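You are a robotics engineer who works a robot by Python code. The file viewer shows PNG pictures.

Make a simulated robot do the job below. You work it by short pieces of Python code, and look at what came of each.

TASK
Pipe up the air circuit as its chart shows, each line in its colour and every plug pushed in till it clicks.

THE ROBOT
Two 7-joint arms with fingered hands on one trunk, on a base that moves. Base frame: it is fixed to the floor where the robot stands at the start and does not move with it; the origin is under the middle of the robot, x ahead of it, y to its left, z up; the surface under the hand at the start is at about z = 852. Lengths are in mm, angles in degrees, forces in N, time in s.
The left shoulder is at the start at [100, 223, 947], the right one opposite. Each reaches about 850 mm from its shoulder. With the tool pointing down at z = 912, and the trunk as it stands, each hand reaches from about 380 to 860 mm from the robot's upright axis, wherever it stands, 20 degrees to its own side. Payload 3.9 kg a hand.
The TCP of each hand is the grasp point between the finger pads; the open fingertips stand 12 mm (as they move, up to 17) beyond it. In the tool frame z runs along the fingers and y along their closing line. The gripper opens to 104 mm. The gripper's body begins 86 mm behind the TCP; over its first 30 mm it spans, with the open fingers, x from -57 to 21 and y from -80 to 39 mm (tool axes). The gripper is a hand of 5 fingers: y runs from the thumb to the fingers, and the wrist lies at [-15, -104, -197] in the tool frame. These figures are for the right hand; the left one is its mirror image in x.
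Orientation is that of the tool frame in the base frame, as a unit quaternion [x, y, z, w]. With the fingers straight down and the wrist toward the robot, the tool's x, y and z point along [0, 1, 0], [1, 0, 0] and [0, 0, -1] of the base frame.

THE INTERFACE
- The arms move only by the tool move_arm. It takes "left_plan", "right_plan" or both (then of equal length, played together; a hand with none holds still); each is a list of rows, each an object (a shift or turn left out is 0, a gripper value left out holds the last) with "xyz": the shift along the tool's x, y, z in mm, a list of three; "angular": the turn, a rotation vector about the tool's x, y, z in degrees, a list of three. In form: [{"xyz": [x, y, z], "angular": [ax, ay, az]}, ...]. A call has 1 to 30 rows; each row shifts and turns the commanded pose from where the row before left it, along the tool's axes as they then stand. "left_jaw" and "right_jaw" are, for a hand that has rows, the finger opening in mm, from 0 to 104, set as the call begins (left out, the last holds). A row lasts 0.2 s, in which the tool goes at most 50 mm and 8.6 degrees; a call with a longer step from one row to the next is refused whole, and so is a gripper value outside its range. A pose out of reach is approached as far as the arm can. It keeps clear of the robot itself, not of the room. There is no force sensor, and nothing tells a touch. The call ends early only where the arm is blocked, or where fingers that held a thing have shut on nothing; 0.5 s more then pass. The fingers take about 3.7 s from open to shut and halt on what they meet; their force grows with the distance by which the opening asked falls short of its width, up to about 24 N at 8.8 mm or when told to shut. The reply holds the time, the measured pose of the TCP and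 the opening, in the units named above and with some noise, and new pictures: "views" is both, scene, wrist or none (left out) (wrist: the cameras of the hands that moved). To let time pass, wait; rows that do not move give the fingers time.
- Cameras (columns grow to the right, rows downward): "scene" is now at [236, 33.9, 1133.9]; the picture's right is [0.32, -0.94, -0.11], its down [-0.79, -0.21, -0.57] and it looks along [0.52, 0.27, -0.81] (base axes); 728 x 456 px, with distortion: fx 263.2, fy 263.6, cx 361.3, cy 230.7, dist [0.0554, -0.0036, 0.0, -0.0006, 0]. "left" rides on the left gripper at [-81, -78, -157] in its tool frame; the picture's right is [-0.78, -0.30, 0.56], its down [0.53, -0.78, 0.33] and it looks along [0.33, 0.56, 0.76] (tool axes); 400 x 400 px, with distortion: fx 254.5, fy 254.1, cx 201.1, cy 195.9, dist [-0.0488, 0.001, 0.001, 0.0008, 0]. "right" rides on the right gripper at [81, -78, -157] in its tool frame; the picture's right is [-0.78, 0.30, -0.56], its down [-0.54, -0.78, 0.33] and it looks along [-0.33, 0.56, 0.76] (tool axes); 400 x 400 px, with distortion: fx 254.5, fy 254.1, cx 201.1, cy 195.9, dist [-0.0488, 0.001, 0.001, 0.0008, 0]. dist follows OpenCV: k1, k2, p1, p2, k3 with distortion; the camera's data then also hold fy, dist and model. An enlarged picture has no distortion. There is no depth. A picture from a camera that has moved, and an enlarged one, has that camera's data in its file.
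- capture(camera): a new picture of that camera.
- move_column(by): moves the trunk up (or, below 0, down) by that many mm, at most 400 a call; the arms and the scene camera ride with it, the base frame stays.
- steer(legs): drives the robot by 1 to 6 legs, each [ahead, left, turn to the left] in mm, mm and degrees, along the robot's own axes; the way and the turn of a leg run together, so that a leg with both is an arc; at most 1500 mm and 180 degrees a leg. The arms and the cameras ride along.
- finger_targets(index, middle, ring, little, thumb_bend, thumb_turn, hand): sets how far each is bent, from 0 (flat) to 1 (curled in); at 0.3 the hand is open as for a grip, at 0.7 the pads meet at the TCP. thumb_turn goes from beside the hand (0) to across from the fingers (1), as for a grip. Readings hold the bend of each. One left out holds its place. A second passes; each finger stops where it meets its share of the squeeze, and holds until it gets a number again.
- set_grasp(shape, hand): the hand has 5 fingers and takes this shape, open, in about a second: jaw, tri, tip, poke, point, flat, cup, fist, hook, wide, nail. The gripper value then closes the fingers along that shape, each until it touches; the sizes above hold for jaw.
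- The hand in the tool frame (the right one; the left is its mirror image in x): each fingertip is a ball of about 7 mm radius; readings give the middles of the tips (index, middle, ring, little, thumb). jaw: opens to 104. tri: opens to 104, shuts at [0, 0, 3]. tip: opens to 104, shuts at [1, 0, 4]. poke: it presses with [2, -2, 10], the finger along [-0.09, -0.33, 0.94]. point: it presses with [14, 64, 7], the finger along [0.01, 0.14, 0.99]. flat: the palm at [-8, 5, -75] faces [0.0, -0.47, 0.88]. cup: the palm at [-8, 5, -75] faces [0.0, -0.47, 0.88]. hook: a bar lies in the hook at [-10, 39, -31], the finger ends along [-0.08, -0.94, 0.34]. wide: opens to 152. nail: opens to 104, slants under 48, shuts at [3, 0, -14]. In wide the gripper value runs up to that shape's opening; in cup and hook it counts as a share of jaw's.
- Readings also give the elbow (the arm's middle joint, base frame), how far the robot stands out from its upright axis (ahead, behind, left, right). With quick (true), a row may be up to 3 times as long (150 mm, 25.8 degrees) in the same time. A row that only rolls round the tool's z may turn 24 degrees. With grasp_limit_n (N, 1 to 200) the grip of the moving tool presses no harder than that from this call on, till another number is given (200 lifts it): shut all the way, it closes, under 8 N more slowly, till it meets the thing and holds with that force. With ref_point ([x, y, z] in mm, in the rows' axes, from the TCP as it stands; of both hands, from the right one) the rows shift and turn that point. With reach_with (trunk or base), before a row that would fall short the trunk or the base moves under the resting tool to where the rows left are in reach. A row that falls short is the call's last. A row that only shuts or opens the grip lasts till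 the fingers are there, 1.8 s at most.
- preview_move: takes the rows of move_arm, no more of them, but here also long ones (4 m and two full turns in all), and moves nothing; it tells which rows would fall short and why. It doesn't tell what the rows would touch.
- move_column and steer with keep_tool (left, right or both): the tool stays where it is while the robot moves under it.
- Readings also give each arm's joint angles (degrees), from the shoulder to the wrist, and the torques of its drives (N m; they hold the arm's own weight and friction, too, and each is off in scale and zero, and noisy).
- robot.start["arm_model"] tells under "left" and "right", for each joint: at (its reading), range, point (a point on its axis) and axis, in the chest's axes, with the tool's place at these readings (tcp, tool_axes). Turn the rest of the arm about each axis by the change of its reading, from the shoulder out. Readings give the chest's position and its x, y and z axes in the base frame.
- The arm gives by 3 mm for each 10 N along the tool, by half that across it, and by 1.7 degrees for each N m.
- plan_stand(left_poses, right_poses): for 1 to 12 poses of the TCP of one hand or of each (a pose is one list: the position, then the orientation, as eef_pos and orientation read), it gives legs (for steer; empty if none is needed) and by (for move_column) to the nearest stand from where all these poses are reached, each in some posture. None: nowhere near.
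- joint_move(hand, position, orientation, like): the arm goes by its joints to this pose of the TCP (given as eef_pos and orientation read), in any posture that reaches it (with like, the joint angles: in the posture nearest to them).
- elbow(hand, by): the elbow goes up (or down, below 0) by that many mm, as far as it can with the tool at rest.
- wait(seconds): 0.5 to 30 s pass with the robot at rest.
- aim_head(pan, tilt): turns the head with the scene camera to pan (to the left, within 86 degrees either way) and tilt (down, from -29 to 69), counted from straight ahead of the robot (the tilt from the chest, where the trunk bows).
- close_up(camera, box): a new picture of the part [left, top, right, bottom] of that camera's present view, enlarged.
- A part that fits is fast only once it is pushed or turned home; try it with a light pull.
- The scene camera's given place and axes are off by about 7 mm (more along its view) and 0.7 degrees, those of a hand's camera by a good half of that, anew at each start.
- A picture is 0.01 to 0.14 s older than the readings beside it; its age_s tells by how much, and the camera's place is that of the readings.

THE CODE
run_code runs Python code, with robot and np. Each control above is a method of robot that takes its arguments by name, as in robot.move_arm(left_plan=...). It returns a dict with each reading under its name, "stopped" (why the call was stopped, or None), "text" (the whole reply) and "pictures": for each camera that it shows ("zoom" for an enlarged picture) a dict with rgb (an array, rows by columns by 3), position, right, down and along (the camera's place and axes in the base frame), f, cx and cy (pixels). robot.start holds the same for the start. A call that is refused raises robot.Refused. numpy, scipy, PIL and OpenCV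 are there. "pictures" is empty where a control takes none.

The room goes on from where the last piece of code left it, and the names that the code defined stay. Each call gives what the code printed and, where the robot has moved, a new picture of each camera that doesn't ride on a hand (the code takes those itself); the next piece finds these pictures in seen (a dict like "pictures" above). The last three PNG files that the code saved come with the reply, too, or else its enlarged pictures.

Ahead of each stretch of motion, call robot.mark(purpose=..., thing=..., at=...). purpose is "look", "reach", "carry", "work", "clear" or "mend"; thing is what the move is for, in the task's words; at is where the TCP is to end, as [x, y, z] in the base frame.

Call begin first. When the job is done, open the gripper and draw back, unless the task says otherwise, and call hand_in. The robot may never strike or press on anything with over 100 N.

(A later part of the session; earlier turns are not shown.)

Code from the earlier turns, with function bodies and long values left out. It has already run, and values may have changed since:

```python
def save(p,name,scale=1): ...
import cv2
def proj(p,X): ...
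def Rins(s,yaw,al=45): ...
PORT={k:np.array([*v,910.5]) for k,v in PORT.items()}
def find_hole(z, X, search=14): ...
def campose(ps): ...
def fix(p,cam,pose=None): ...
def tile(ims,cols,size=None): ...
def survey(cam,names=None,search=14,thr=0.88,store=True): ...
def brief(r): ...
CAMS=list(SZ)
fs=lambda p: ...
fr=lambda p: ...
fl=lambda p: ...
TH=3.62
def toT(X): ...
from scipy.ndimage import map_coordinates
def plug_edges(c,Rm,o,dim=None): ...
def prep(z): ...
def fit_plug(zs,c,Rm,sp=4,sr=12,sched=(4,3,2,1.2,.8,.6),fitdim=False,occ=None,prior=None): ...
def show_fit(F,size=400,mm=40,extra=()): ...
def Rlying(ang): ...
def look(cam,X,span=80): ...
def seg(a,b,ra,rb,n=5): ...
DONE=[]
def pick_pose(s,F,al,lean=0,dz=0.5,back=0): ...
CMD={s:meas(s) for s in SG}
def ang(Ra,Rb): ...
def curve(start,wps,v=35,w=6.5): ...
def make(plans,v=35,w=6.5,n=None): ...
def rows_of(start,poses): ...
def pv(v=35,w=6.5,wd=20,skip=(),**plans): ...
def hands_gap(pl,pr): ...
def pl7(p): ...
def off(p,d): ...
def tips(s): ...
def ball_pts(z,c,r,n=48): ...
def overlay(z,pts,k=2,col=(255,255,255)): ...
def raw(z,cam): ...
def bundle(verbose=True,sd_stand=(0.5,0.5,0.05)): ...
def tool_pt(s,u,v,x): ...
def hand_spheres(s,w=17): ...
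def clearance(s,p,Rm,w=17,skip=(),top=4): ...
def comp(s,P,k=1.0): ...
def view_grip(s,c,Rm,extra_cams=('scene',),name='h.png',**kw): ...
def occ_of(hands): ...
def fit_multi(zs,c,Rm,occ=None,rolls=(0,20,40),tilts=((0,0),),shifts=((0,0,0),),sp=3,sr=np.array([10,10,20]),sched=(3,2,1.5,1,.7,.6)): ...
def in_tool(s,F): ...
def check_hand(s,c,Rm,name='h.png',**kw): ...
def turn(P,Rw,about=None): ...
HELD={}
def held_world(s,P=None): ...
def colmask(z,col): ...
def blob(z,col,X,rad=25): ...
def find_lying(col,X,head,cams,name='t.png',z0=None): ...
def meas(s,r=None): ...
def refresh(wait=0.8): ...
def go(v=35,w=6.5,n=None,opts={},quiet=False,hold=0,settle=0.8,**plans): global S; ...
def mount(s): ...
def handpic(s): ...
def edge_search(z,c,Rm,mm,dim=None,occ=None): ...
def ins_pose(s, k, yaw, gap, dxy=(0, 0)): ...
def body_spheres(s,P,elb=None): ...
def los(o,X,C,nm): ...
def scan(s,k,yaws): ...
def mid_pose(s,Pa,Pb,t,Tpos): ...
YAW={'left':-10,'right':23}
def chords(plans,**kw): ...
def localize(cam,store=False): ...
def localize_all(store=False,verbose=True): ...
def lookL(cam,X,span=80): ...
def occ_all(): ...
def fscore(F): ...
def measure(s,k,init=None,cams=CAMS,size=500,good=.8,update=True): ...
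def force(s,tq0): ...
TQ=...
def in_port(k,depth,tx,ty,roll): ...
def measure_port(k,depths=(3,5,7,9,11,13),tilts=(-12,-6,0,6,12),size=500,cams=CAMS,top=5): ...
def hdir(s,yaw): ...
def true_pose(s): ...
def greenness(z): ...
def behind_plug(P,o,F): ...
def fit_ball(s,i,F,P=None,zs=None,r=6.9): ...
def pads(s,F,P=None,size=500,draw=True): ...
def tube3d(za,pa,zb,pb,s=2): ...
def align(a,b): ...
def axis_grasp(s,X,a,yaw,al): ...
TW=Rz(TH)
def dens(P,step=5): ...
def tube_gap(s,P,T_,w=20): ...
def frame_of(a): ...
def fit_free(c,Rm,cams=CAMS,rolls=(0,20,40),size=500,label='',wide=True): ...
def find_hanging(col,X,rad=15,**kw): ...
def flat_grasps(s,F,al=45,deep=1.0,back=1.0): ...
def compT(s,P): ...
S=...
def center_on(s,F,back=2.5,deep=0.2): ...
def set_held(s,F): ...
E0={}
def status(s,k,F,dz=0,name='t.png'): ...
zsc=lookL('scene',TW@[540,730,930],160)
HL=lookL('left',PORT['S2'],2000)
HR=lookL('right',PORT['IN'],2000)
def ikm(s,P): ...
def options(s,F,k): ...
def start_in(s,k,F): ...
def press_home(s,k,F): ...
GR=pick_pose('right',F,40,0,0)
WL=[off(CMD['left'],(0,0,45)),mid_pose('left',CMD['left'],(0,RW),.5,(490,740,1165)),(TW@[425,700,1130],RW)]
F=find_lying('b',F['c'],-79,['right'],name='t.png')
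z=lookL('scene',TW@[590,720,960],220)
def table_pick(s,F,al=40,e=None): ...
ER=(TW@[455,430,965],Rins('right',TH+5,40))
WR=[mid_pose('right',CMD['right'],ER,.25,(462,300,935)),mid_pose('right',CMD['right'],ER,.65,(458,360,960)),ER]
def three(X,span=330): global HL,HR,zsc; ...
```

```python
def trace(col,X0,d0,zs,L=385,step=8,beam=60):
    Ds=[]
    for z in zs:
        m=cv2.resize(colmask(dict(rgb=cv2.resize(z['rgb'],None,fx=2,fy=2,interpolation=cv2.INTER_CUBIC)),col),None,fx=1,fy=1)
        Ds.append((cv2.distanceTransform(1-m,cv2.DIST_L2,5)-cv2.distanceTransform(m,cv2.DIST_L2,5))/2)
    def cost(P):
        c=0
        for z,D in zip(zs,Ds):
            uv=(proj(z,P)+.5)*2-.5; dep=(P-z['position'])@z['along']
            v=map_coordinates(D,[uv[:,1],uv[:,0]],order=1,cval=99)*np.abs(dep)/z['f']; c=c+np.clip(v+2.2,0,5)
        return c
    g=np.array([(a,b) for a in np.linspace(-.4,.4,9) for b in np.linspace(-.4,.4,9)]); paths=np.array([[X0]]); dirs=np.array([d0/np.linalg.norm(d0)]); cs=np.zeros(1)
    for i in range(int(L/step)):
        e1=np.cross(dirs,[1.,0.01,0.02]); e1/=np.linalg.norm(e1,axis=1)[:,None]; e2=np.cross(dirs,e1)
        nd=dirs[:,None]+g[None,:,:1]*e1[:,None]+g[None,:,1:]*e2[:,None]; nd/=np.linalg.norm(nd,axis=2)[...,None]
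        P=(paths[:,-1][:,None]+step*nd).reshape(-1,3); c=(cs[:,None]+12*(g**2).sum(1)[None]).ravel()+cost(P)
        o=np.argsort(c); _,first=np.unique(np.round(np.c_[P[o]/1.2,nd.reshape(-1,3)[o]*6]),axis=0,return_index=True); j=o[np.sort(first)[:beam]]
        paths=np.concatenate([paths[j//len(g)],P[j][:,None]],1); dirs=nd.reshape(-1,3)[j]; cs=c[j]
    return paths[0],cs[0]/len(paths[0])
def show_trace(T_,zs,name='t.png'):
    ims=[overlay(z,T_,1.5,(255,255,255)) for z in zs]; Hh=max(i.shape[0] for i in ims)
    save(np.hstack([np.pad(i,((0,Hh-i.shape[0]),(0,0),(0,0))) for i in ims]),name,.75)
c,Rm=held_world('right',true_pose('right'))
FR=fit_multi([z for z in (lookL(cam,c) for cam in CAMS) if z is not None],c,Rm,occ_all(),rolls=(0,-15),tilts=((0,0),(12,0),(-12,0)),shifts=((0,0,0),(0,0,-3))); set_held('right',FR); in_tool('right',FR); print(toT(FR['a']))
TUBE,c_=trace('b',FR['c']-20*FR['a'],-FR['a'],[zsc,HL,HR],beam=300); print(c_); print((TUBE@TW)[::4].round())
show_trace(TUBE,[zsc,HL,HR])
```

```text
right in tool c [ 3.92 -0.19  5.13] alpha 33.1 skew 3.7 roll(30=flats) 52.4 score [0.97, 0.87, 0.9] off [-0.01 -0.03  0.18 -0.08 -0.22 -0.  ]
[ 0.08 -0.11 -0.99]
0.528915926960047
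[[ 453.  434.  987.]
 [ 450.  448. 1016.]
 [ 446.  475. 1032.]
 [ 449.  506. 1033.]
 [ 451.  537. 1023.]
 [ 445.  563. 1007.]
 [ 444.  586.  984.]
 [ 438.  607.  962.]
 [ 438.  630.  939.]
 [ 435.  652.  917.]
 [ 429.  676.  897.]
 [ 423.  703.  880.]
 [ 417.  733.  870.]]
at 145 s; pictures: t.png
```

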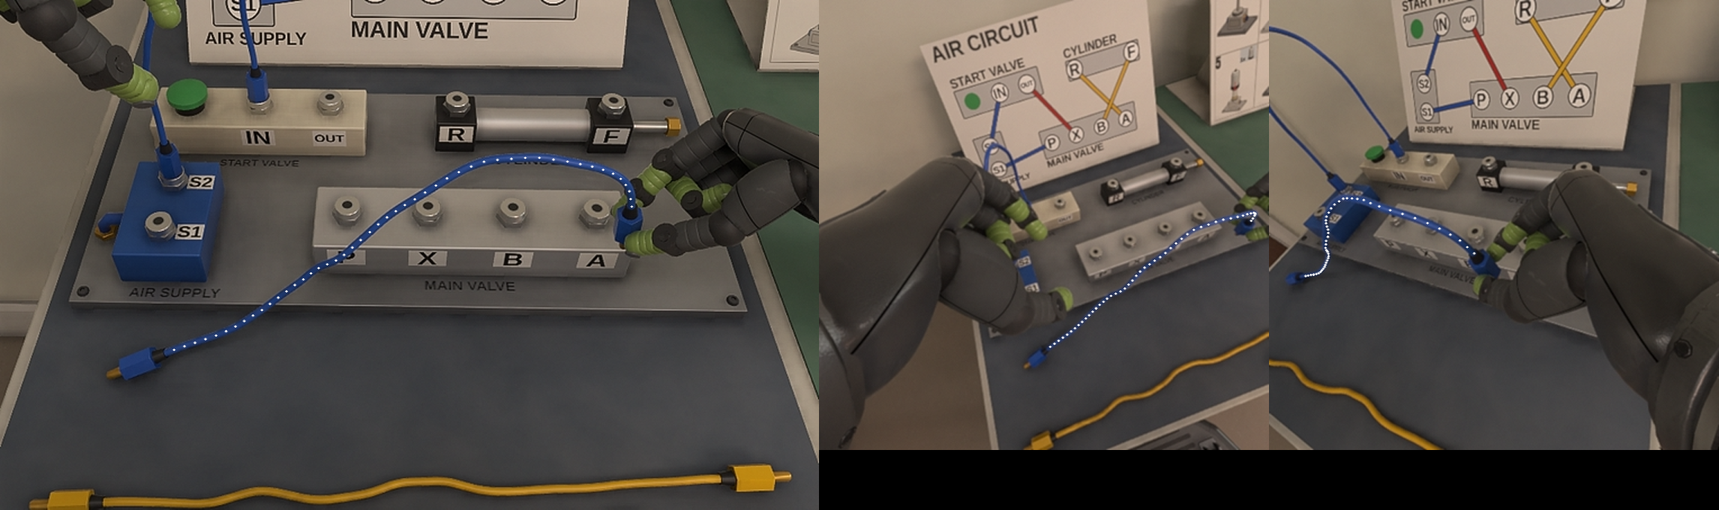

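```python
def ring_pose(T_,i,Rm): 
    return T_[i]-Rm@[0,0,-10],Rm
RW=Rins('left',TH+8,55); G=ring_pose(TUBE,26,RW); PG=(G[0]-RW[:,2]*50,RW)
pv(left=[PG,G],wd=40); print([tube_gap('left',p,dens(TUBE),40)[0] for p in make(dict(left=[PG,G]))['left']])
robot.mark(purpose='reach',thing='middle of the second blue line',at=G[0].round().tolist())
go(left=[PG,G],settle=0)
i0=handpic('left')
go(left=[CMD['left']],n=1,opts=dict(left_jaw=0,grasp_limit_n=8),settle=0)
save(np.hstack([i0,handpic('left'),handpic('right')]),'t.png',1.3)
YAW['right']=15
ER=ins_pose('right','P',YAW['right'],12); EL=(TW@[490,680,1122],Rins('left',TH+20,70))
WL=[mid_pose('left',CMD['left'],EL,.5,(440,668,1040)),EL]; WR=[mid_pose('right',CMD['right'],ER,.5,(478,530,968)),ER]
pv(left=WL,right=WR,v=18)
def legs(plans,**kw):
    M=make(plans,**kw); o=[]
    for i in range(len(list(M.values())[0])):
        c,R_=held_world('right',M['right'][i] if 'right' in M else CMD['right']); p,Rl=M['left'][i] if 'left' in M else CMD['left']
        o.append(round(np.linalg.norm(c-20*R_[:,2]-(p-7*Rl[:,2]))))
    print('boot to ring',o)
legs(dict(left=WL,right=WR),v=18)
```

```text
8 rows: every row is in reach
left fingertips at the last pose, as now bent (base frame): [[432.0, 620.0, 961.0], [394.0, 650.0, 998.0], [387.0, 667.0, 996.0], [384.0, 680.0, 994.0], [378.0, 609.0, 962.0]]
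  left [('index/P', (61.0, 7)), ('index/main', (62.2, 7)), ('index/X', (65.3, 7)), ('ring/P', (76.8, 7)), ('mid/P', (108.8, 5))]
  hands apart (142, 'thumb', 'thumb')
[159, 135, 106, 78, 50, 26, 17, 10]
left at [404.7 616.1 963. ] err [ 0.3 -1.2 -1.3] (reply [ 0.4  0.7 -0.5] ) rot [ 0.   0.1 -0.1] w 41.4 q [ 60  34 -66 127  32 -77 101] elb [ 206 1000 1031]
left at [405.2 616.5 964.8] err [ 0.9 -0.9  0.5] (reply [-0.7  0.1  0.1] ) rot [ 0.1  0.1 -0. ] w 0.0 q [ 60  34 -66 127  32 -77 101] elb [ 206 1000 1031]
14 rows: every row is in reach
left fingertips at the last pose, as now bent (base frame): [[451.0, 707.0, 1119.0], [433.0, 733.0, 1175.0], [424.0, 749.0, 1176.0], [417.0, 760.0, 1176.0], [441.0, 706.0, 1118.0]]
right fingertips at the last pose, as now bent (base frame): [[492.0, 652.0, 940.0], [496.0, 595.0, 967.0], [497.0, 580.0, 957.0], [499.0, 570.0, 951.0], [467.0, 642.0, 943.0]]
  left [('index/P', (69.3, 0)), ('index/main', (69.6, 0)), ('index/X', (75.8, 0)), ('ring/P', (81.6, 0)), ('mid/P', (90.6, 1))]
  right [('little/X', (16.6, 13)), ('ring/X', (23.8, 13)), ('index/P', (25.2, 13)), ('little/main', (26.5, 13)), ('little/B', (34.0, 9))]
  hands apart (138, 'thumb', 'thumb')
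boot to ring [161, 159, 157, 156, 154, 153, 152, 150, 151, 153, 158, 166, 174, 179]
at 151 s; pictures: scene, t.png
```

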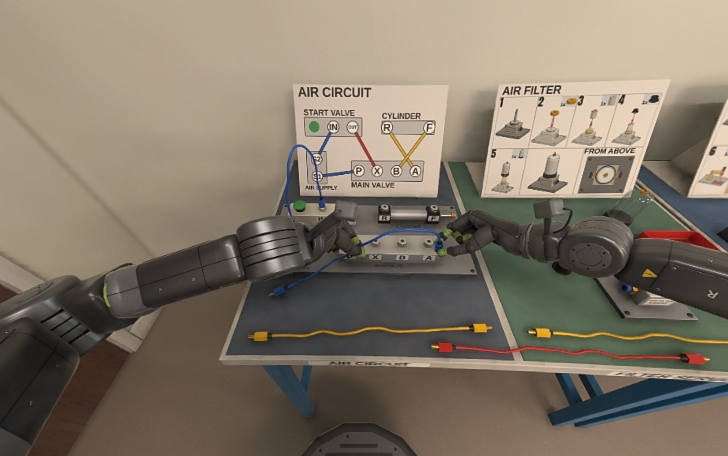

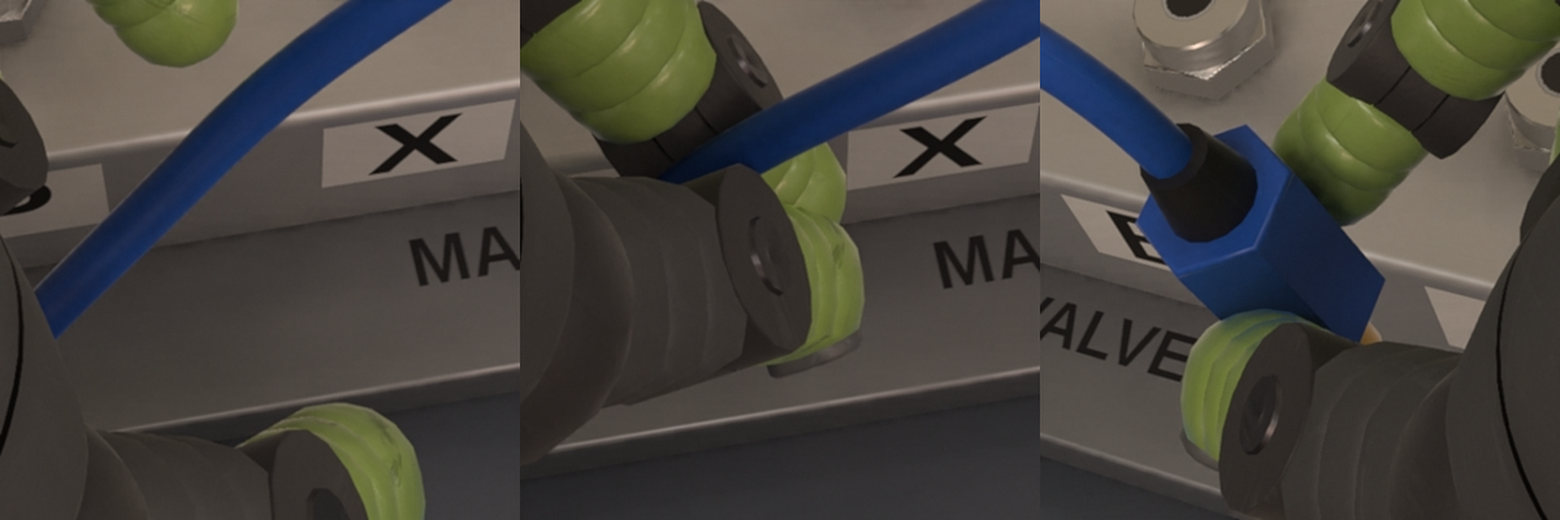

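```python
YAW['right']=28
ER=ins_pose('right','P',YAW['right'],9); EL=(TW@[490,680,1120],Rins('left',TH+20,70))
WL=[mid_pose('left',CMD['left'],EL,.5,(440,668,1040)),EL]; WR=[mid_pose('right',CMD['right'],ER,.5,(478,525,968)),ER]
pv(left=WL,right=WR,v=16); print(clearance('right',*ins_pose('right','P',28,-4),skip=['P']))
robot.mark(purpose='carry',thing='second blue line to P',at=ER[0].round().tolist())
go(left=WL,right=WR,v=16,settle=0.5)
localize_all()
FR=measure('right','P'); pads('right',FR); print(FR['va']); save(tile(FR['ims'],3),'t.png')
three(TW@[510,680,970])
```

```text
15 rows: every row is in reach
left fingertips at the last pose, as now bent (base frame): [[450.0, 707.0, 1117.0], [433.0, 733.0, 1173.0], [424.0, 749.0, 1174.0], [417.0, 760.0, 1174.0], [441.0, 706.0, 1116.0]]
right fingertips at the last pose, as now bent (base frame): [[490.0, 654.0, 937.0], [507.0, 600.0, 964.0], [511.0, 586.0, 954.0], [516.0, 576.0, 948.0], [468.0, 639.0, 940.0]]
  left [('index/P', (69.0, 0)), ('index/main', (69.3, 0)), ('index/X', (75.4, 0)), ('ring/P', (81.2, 0)), ('mid/P', (89.4, 1))]
  right [('little/X', (20.3, 13)), ('index/P', (21.9, 14)), ('thumb/P', (24.3, 14)), ('little/main', (25.0, 14)), ('ring/X', (25.2, 13))]
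  hands apart (139, 'index', 'index')
[('little/main', 12.1), ('little/X', 13.1), ('ring/X', 16.5), ('ring/main', 18.5)]
left at [ 447.3  708.3 1118.8] err [ 1.2 -1.3 -1.2] (reply [-0.3 -0.4 -0.1] ) rot [ 0.  -0.2 -0. ] w 0.0 q [  86   33  -58  116   57 -104   94] elb [ 243  999 1157]
right at [483.1 643.8 941.3] err [ 2.3 -1.9  1.3] (reply [ 1.  -2.6  0.3] ) rot [ 0.2 -0.  -0.1] w 7.1 q [  71   34  -80   82  -60   36 -164] elb [ 287  221 1076]
  scene {'P': 0.01, 'B': 0.02, 'A': 0.0}
  left {'S1': 0.04, 'OUT': 0.08, 'B': 0.05}
  right {'S1': 0.02, 'X': 0.04, 'R': 0.01}
right P tip-port [0.33 1.56 8.29] tilt [-0.2  2.5] | held [2.7 0.3 0.7] al 35.3 skew 4.9 roll -7.3 | n [58, 49, 33] [0.92, 0.77, 0.89] off 0.11
    index y 13.4 toward-hand 1.3 toward-tip 4.4 | angle from corner (+ toward hand) -2 29 0.05
    thumb y -13.9 toward-hand 2.1 toward-tip 2.0 | angle from corner (+ toward hand) 16 65 0.11
7.226115395526293
at 166 s; pictures: scene, t.png, z1.png, h.png
```

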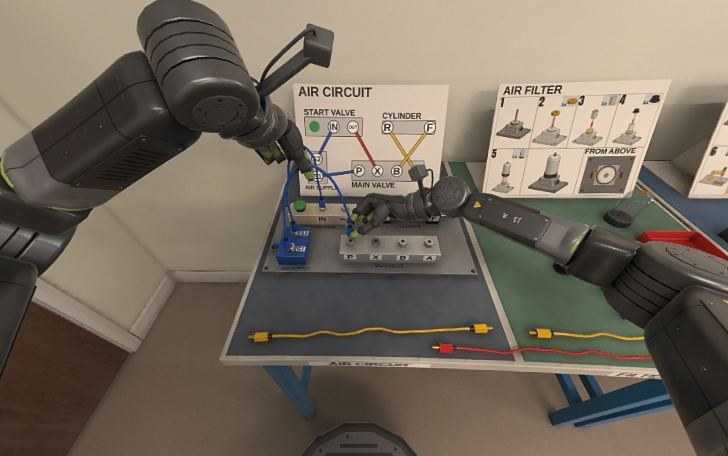

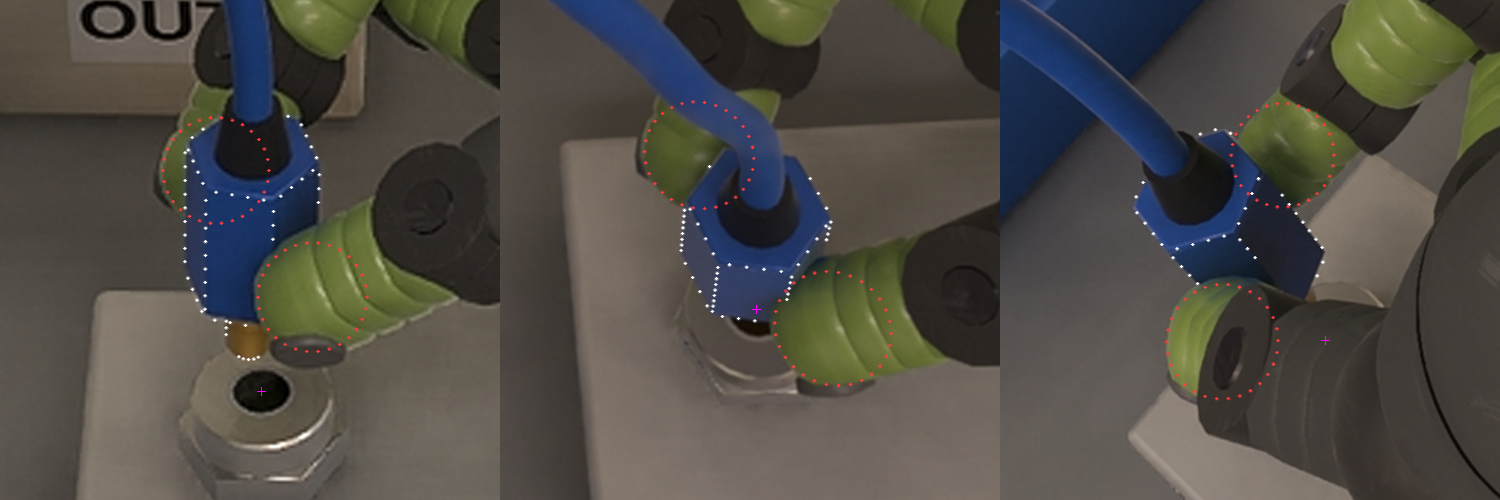

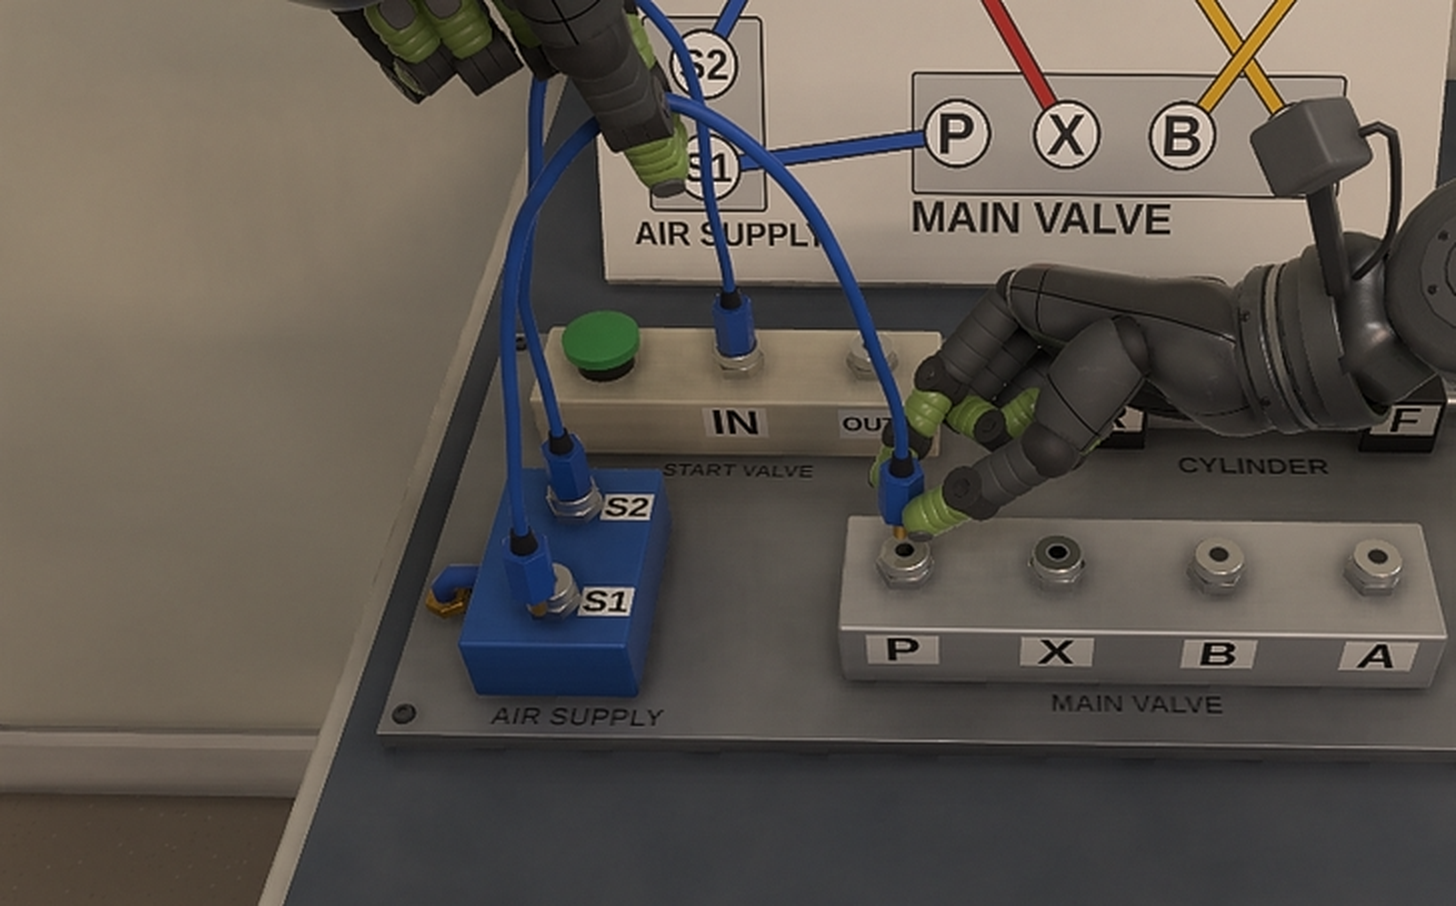

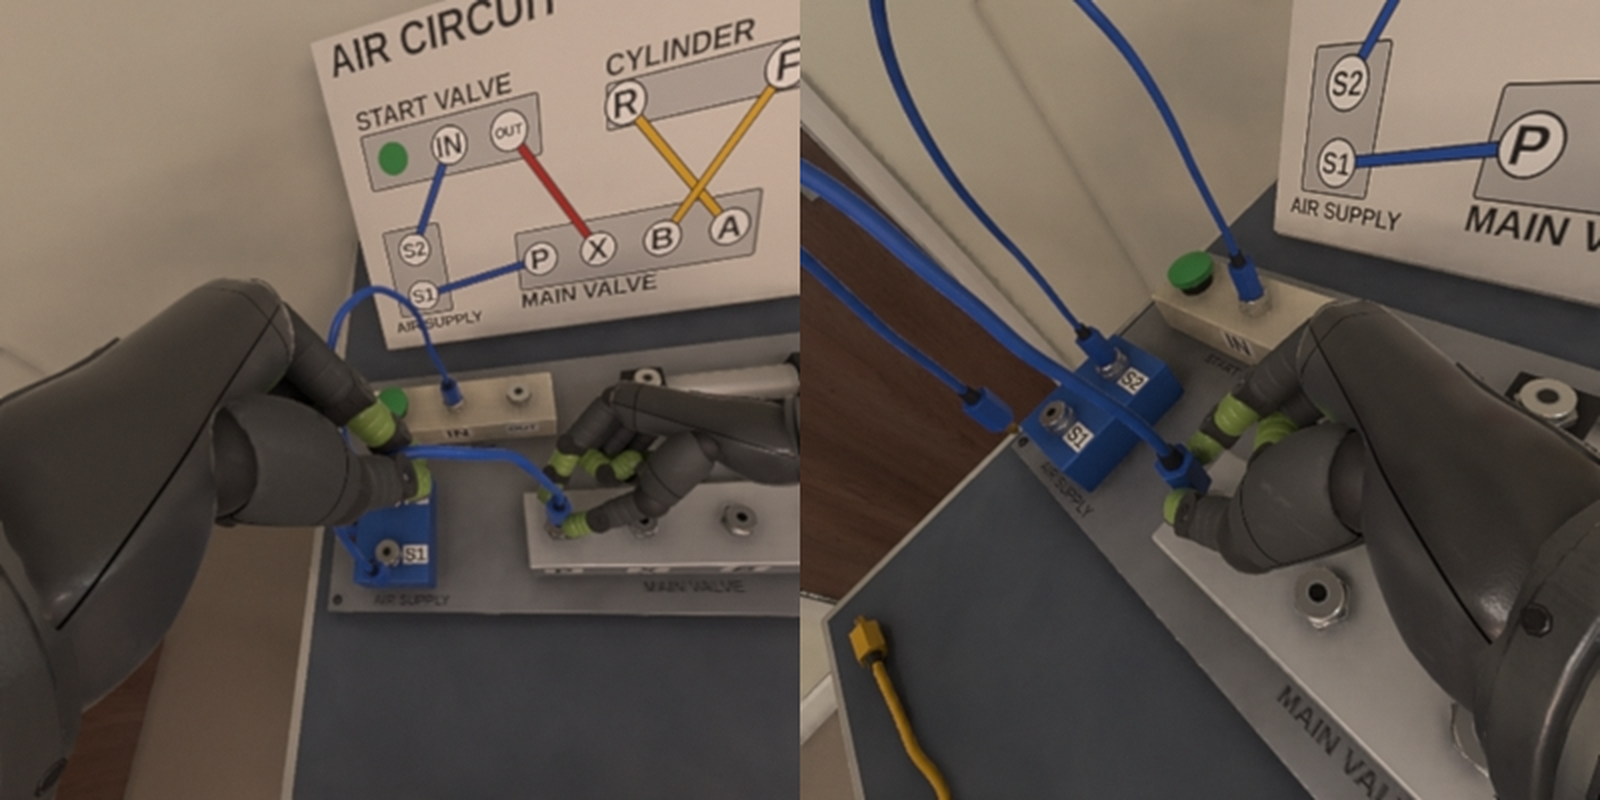

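```python
def approach(s,k,other=None,tol=0.9):
    o='left' if s=='right' else 'right'
    for i in range(3):
        if i==0: P=ins_pose(s,k,YAW[s],2.2)
        else: P=(CMD[s][0]-np.r_[.8*F['d'][:2],0],CMD[s][1])
        pl={s:[P]}
        if other is not None and i==0: pl[o]=[off(CMD[o],other)]
        go(**pl,n=4 if i==0 else 2,settle=0.4,quiet=True); localize_all(verbose=False); F=measure(s,k)
        if np.linalg.norm(F['d'][:2])<tol or fscore(F)<.66: break
    save(tile(F['ims'],3),'t.png'); F['ok']=np.linalg.norm(F['d'][:2])<tol and fscore(F)>=.66
    return F
def stand_in(s,k,F):
    p,Rm=CMD[s]; d=F['d']; TQ[s]=np.array(S[s+'_joint torques']); E0[s]=true_pose(s)[0]-CMD[s][0]
    go(**{s:[(p-np.r_[.7*d[:2],max(d[2]-1,0.3)],Rm),(p-np.r_[.7*d[:2],d[2]+4.3],Rm)]},n=5,settle=0.2,quiet=True)
    c,R_=held_world(s,CMD[s]); return status(s,k,dict(c=c,R=R_),0.5)
FR=approach('right','P',(12,0,-16))
if FR['ok']: FR=stand_in('right','P',FR)
```

```text
right P tip-port [-2.53  0.84  2.69] tilt [-3.8  1.8] | held [ 3.3 -0.5  0.9] al 38.9 skew 2.6 roll -8.6 | n [60, 54, 42] [0.93, 0.71, 0.91] off 0.29
right P tip-port [-0.13  0.78  2.68] tilt [-3.8  1.9] | held [3.5 0.1 1.2] al 39.0 skew 2.7 roll -7.8 | n [60, 53, 41] [0.92, 0.75, 0.93] off 0.23
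right P tip-port [ 0.23  0.01 -3.8 ] tilt [-3.8  1.7] | held [3.8 0.3 0.7] al 38.8 skew 2.5 roll -8.6 | n [54, 53, 42] [0.92, 0.68, 0.9] off 0.21
    index y 13.1 toward-hand 1.2 toward-tip 4.1 | angle from corner (+ toward hand) -3 28 0.06
    thumb y -14.0 toward-hand 1.9 toward-tip 1.9 | angle from corner (+ toward hand) 16 69 0.16
    force [-0.3 -0.3 -1.3] give [ 0.2 -0.2 -0.1] w 8.1
at 183 s; pictures: scene, t.png
```

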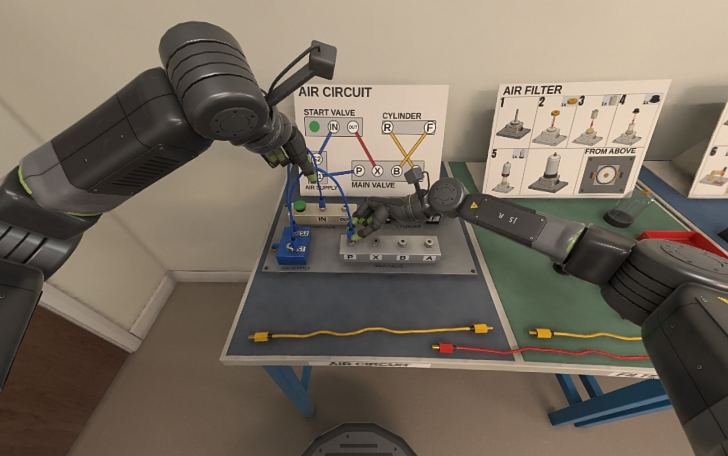

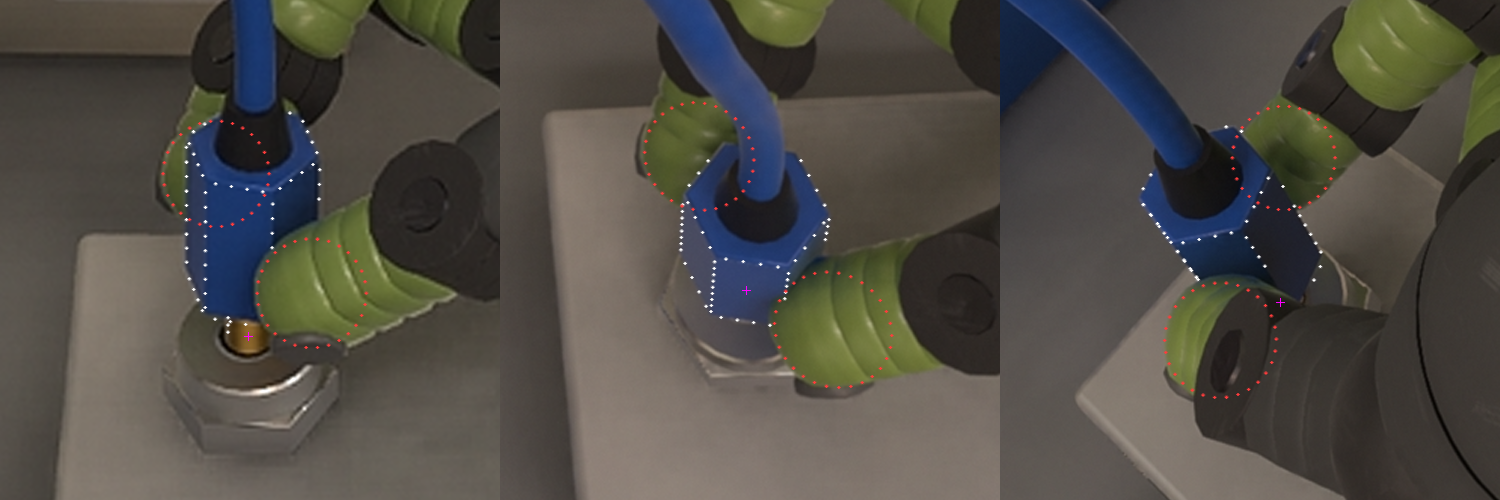

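```python
robot.mark(purpose='reach',thing='flats of the blue plug in P',at=CMD['right'][0].round().tolist())
go(right=[CMD['right']],n=1,opts=dict(right_jaw=30),settle=0.2)
localize_all(verbose=False)
FA=fit_free(FR['c'],FR['R'],label='P')
if fscore(FA)<.7: FA=measure_port('P',depths=(3.5,),tilts=(-20,-13,-6,0,6,13,20))
print(FA['tip']-PORT['P']); save(tile(FA['ims'],3),'t.png'); options('right',FA,'P')
```

```text
right at [484.1 641.8 928.1] err [ 1.7 -2.1  1. ] (reply [ 0.9 -1.4  0.6] ) rot [-0.   0.2  0.1] w 30.1 q [  72   34  -82   81  -62   37 -163] elb [ 292  222 1076]
P T [519.5 614.7 929.8] axis [ 0.01  0.04 -1.  ] n [65, 67, 59] [0.85, 0.69, 0.9] off 0.36
[ 0.29  0.09 -3.83]
-71.3 grasp (10, 'thumb', 'cam') [('index/P', 19.6), ('thumb/P', 19.8)] [20, 10] | ins (14, 'thumb', 'cam') [('index/main', 17.9), ('thumb/main', 18.0)] [19, 11] (-41.5, 'forearm')
-11.3 grasp (93, 'thumb', 'cam') [('little/X', 17.8), ('index/P', 20.0)] [8, 32] | ins (87, 'thumb', 'cam') [('little/X', 8.7), ('ring/X', 12.7)] [8, 33] (-0.4, 'thumb')
48.7 grasp (130, 'index', 'index') [('thumb/P', 18.4), ('index/P', 19.2)] [27, 47] | ins (134, 'thumb', 'cam') [('index/main', 17.9), ('thumb/main', 18.0)] [23, 46] (8.3, 'thumb')
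at 189 s; pictures: scene, t.png
```

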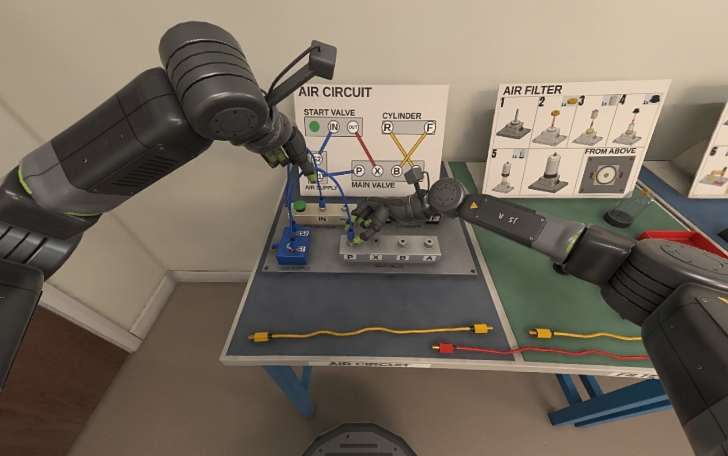

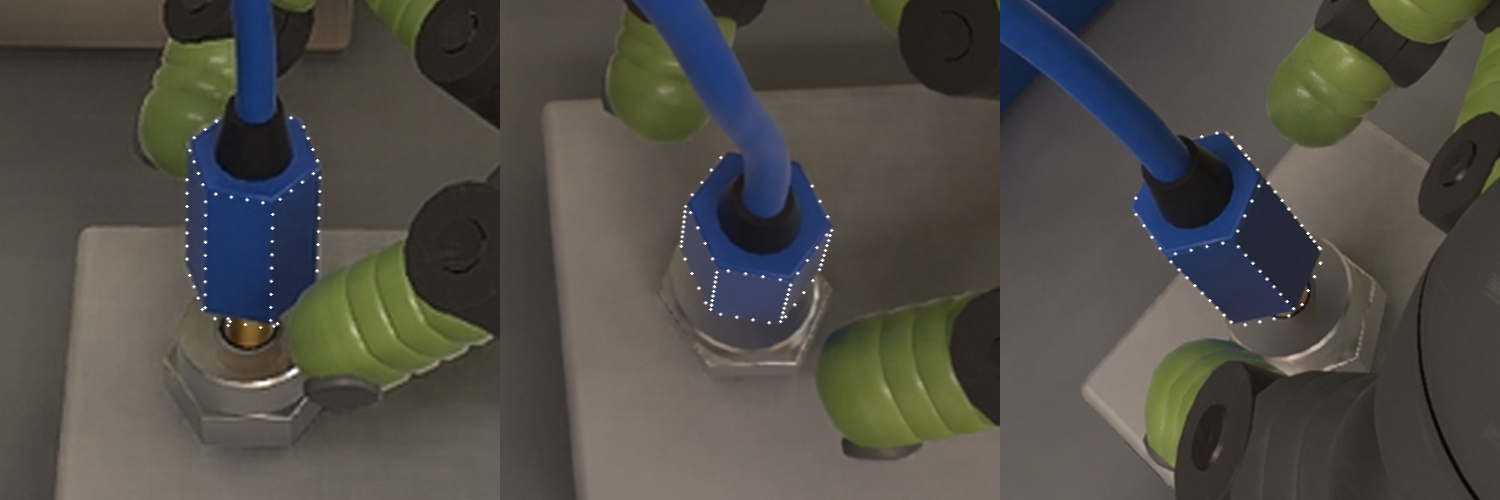

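```python
def to_flats(s,F,pref,al=45,via=None,jaw=None):
    yaw,G=min(flat_grasps(s,F,al=al,deep=0,back=2.5),key=lambda o:abs(o[0]-pref)); YAW[s]=yaw; G=compT(s,G)
    W=(via(G,yaw) if via else [])+[G]; pv(**{s:W},v=25,wd=28,skip=DONE[-1:])
    return W
def at_flats(s,F):
    localize_all(verbose=False)
    F=fit_free(F['c'],F['R'],rolls=(0,10,-10)); pads(s,F); print('    corner angle',round(F['va'],1)); save(tile(F['ims'],3),'t.png'); return F
W=to_flats('right',FA,-11)
go(right=W,v=25,settle=0.3)
FA=at_flats('right',FA)
```

```text
8 rows: every row is in reach
right fingertips at the last pose, as now bent (base frame): [[500.0, 643.0, 932.0], [469.0, 604.0, 960.0], [464.0, 587.0, 955.0], [461.0, 575.0, 951.0], [456.0, 649.0, 933.0]]
  right [('little/X', (8.9, 2)), ('index/P', (11.7, 0)), ('thumb/P', (13.6, 0)), ('ring/X', (14.6, 2)), ('little/main', (15.2, 0))]
  hands apart (92, 'thumb', 'cam')
right at [479.  642.5 935.2] err [ 1.4 -2.5  1. ] (reply [ 1.3 -1.4  1.7] ) rot [0.1 0.1 0.1] w 30.1 q [  69   36  -83  112 -157   52  -59] elb [ 280  212 1066]
 T [519.9 614.7 929. ] axis [ 0.01  0.04 -1.  ] n [47, 67, 67] [0.85, 0.74, 0.9] off 0.28
    index y 19.7 toward-hand 1.1 toward-tip -8.0 | angle from corner (+ toward hand) -26 41 0.2
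    thumb y -23.3 toward-hand -0.6 toward-tip -4.1 | angle from corner (+ toward hand) 28 91 0.17
    corner angle 29.6
at 196 s; pictures: scene, t.png
```

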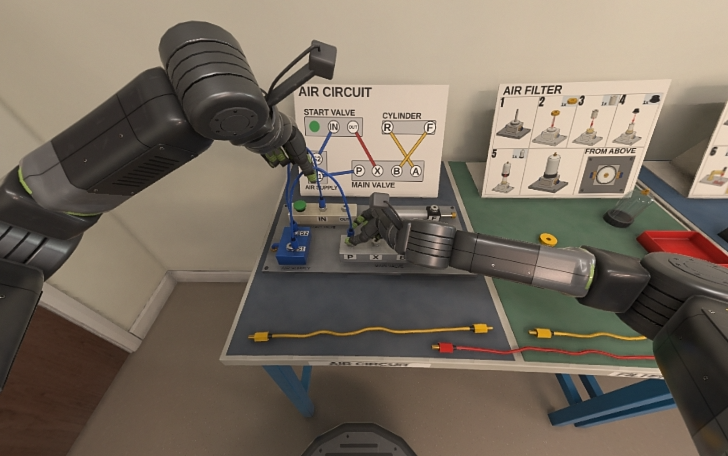

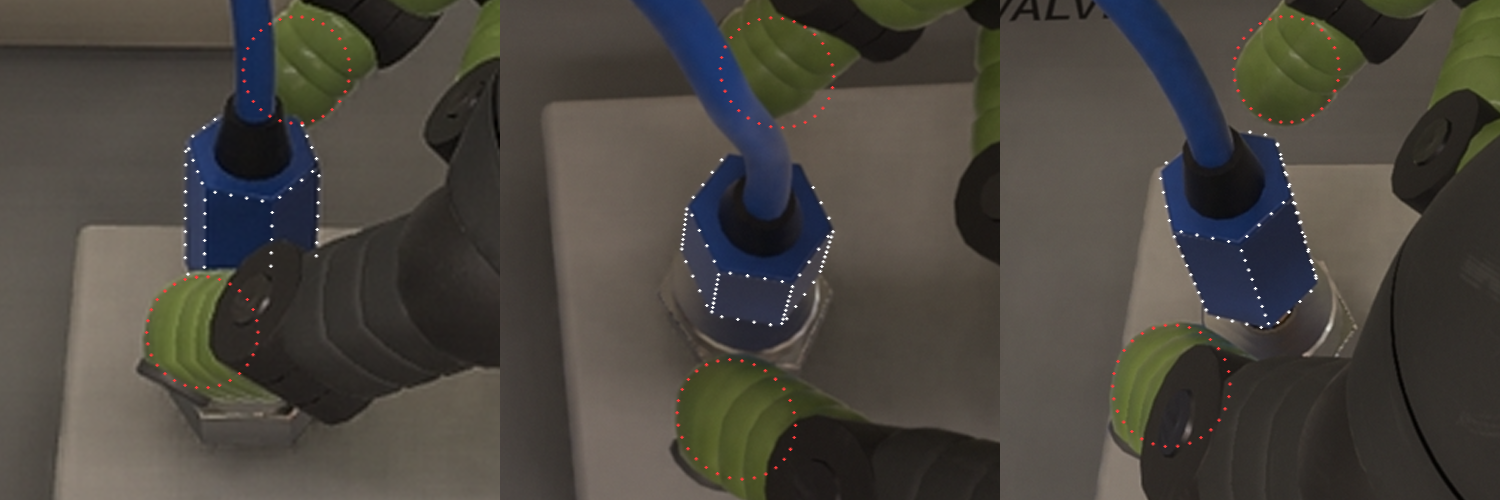

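```python
def close_in_port(s,k,F,shift=(0,0,0)):
    TQ[s]=np.array(S[s+'_joint torques']); E0[s]=true_pose(s)[0]-CMD[s][0]
    go(**{s:[off(CMD[s],shift)]},n=1,hold=2,opts={s+'_jaw':0,'grasp_limit_n':21},settle=0.1,quiet=True)
    F=status(s,k,F,0); m=np.mean([(b-F['c'])@F['hh'] for b in F['balls']])
    F['ok']=F['d'][2]<-2.5 and np.abs(F['d'][:2]).max()<1.4 and abs(m)<2.6 and fscore(F)>.62 and np.degrees(np.linalg.norm(F['a'][:2]))<8
    return F
def press_home(s,k,F,extra=0):
    p,Rm=CMD[s]; e=np.r_[np.clip(PORT[k][:2]-F['c'][:2],-2.5,2.5)*.8,0]
    robot.mark(purpose='work',thing='plug into '+k,at=(p-[0,0,9]).round().tolist())
    go(**{s:[(p+e-[0,0,4],Rm),(p+e-[0,0,18-extra],Rm)]},n=7,settle=0.1,quiet=True)
    F1=status(s,k,dict(c=np.r_[PORT[k][:2],PORT[k][2]+12],R=align(F['a'],np.array([0,0,-1.]))@F['R']),0,name=None); F1['ok']=False
    if F1['d'][2]>-11.5 or fscore(F1)<.6: save(tile(F1['ims'],3),'t.png'); return F1
    go(**{s:[off(CMD[s],(0,0,13.5))]},n=4,settle=0.1,quiet=True)
    F2=status(s,k,F1,0,name=None); save(tile(F1['ims']+F2['ims'],3),'t.png'); F2['ok']=F2['d'][2]<-12; return F2
FR=close_in_port('right','P',FA,(0,0,-1))
if FR['ok']: FR=press_home('right','P',FR,-1.5)
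print(FR['ok'])
```

```text
right P tip-port [ 1.16  0.49 -3.46] tilt [3.1 3.2] | held [-1.2  1.6  3.2] al 46.3 skew 2.6 roll -24.7 | n [28, 44, 26] [0.89, 0.93, 0.93] off 0.39
    index y 10.3 toward-hand -0.2 toward-tip -1.5 | angle from corner (+ toward hand) -26 0 0
    thumb y -13.4 toward-hand 1.5 toward-tip -3.2 | angle from corner (+ toward hand) 31 69 0.24
    force [0.2 0.  0. ] give [-0.5 -0.5 -0.2] w 7.3
right P tip-port [ -1.5   -0.64 -14.47] tilt [-2.9 -0.8] | held [ 5.   1.4 -2.7] al 41.6 skew -2.7 roll 29.6 | n [29, 44, 42] [0.93, 0.75, 0.82] off 0.19
    index y 11.5 toward-hand 0.2 toward-tip -0.9 | angle from corner (+ toward hand) 30 3 0.02
    thumb y -12.4 toward-hand 0.2 toward-tip -1.1 | angle from corner (+ toward hand) -29 68 0.24
    force [-1.6 -0.9 -8.8] give [ 0.6 -1.1  6.6] w 8.0
right P tip-port [ -2.14  -0.28 -13.5 ] tilt [-0.2  0.2] | held [-4.4 -0.4  5.5] al 42.9 skew -0.2 roll -24.5 | n [27, 45, 27] [0.92, 0.75, 0.93] off 0.13
    index y 12.5 toward-hand 0.1 toward-tip -4.0 | angle from corner (+ toward hand) -24 9 0.12
    thumb y -12.6 toward-hand 2.1 toward-tip -2.5 | angle from corner (+ toward hand) 34 64 0.18
    force [-3.5 -4.1  6.3] give [-1.1 -0.  -3.4] w 8.0
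True
at 207 s; pictures: scene, t.png
```

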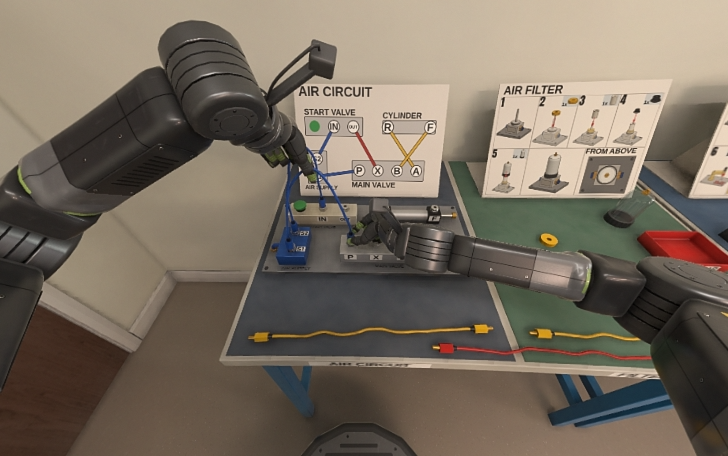

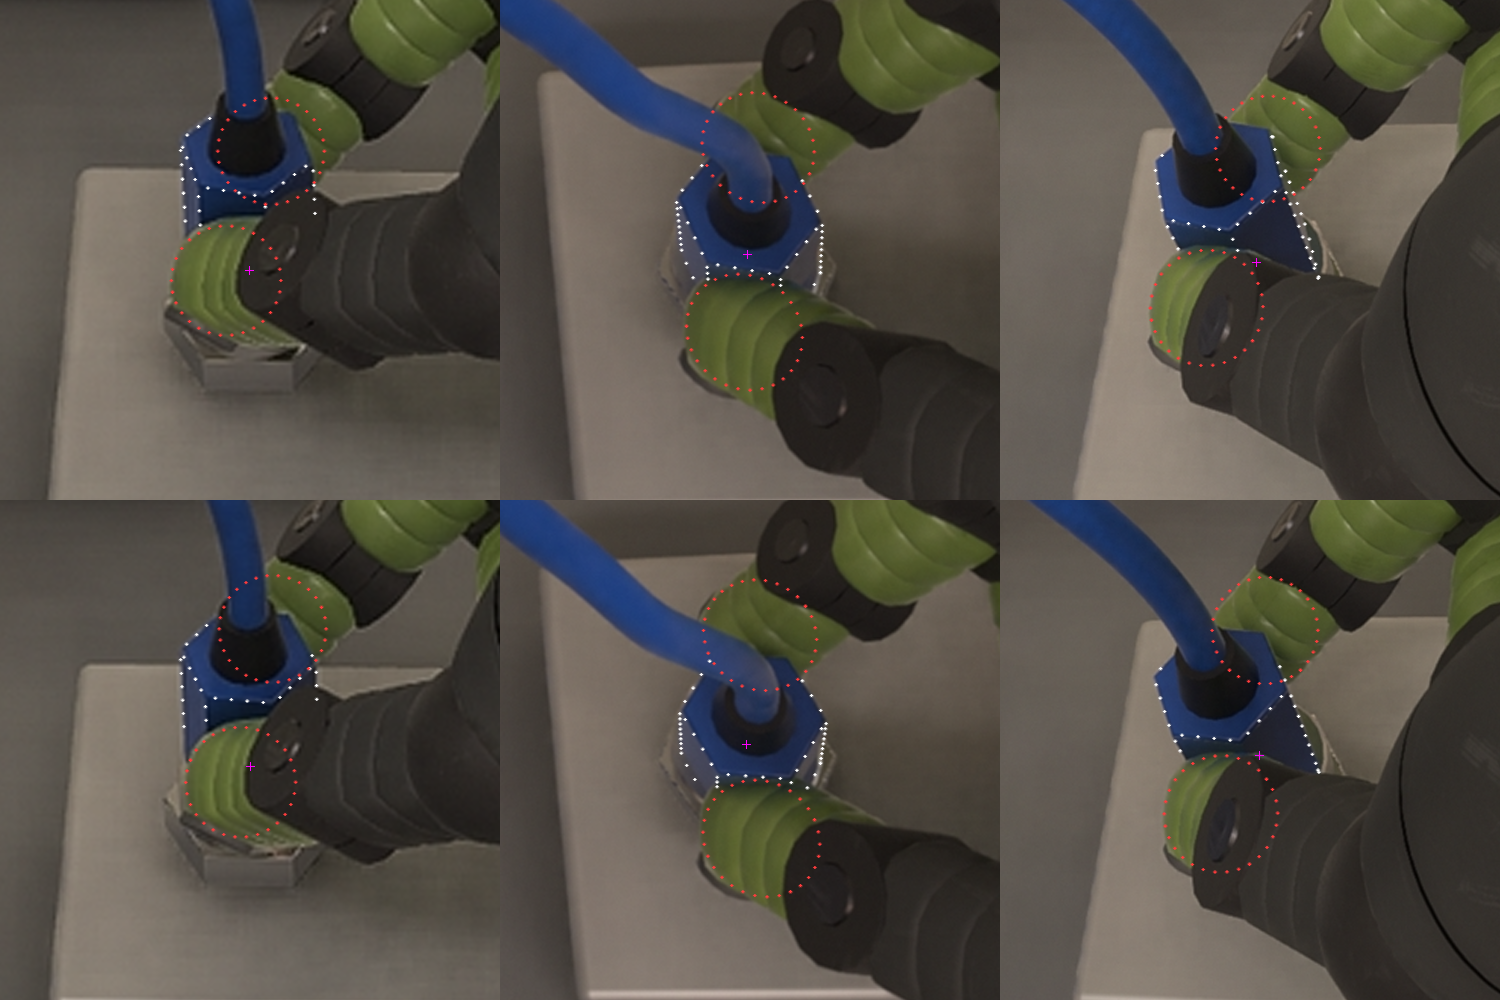

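```python
DONE.append('P')
three(TW@[530,690,990],380)
ARCH={}
def retrace(name,col,k,L=385):
    T_,c_=trace(col,PORT[k]+[0,0,32],np.array([0,0,1.]),[zsc,HL,HR],L=L,beam=400); ARCH[name]=T_; print(name,round(c_,2),(T_@TW)[::6].round().tolist()); return T_
retrace('b2','b','IN'); T_=retrace('b1','b','P')
show_trace(np.vstack(list(ARCH.values())),[zsc,HL,HR],'h.png')
X=T_[-1]+(T_[-1]-T_[-3])/16*23
FA=find_hanging('b',X,6,label='hang'); save(tile(FA['ims'],3),'t.png'); options('right',FA,'S1')
```

```text
b2 7.56 [[640.0, 696.0, 941.0], [636.0, 698.0, 988.0], [630.0, 696.0, 1036.0], [617.0, 702.0, 1081.0], [588.0, 704.0, 1118.0], [556.0, 688.0, 1150.0], [524.0, 673.0, 1182.0], [493.0, 657.0, 1214.0], [460.0, 643.0, 1247.0]]
b1 5.63 [[519.0, 616.0, 941.0], [510.0, 622.0, 987.0], [510.0, 636.0, 1032.0], [507.0, 650.0, 1078.0], [499.0, 668.0, 1121.0], [480.0, 653.0, 1161.0], [459.0, 634.0, 1200.0], [416.0, 630.0, 1219.0], [373.0, 626.0, 1238.0]]
hang T [3240.1 1088.6 -330.4] axis [-0.39 -0.37 -0.85] n [88, 88, 90] [0.51, 0.02, 0.37] off 0.14
-84.6 grasp (2885, 'index', 'wrist') [('wrist/table', 2312.2), ('little/table', 2392.5)] [None, None] | ins (82, 'little', 'cam') [('index/supply', 17.9), ('thumb/supply', 18.0)] [None, None] (-6.8, 'mid')
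-24.6 grasp (2827, 'index', 'wrist') [('wrist/table', 2263.4), ('cam/table', 2388.3)] [None, None] | ins (60, 'thumb', 'cam') [('index/S2', 10.0), ('index/supply', 17.9)] [13, 25] (-10.0, 'wrist')
35.4 grasp (2999, 'index', 'wrist') [('wrist/table', 2443.1), ('cam/table', 2455.8)] [None, None] | ins (-3, 'thumb', 'cam') [('mid/S2', -8.0), ('index/S2', -6.8)] [21, None] (2.0, 'thumb')
95.4 grasp (3081, 'index', 'thumb') [('thumb/table', 2512.4), ('index/table', 2516.1)] [None, None] | ins (17, 'index', 'cam') [('ring/S2', -9.2), ('little/S2', -4.9)] [None, None] (14.3, 'thumb')
at 207 s; pictures: z1.png, h.png, t.png
```

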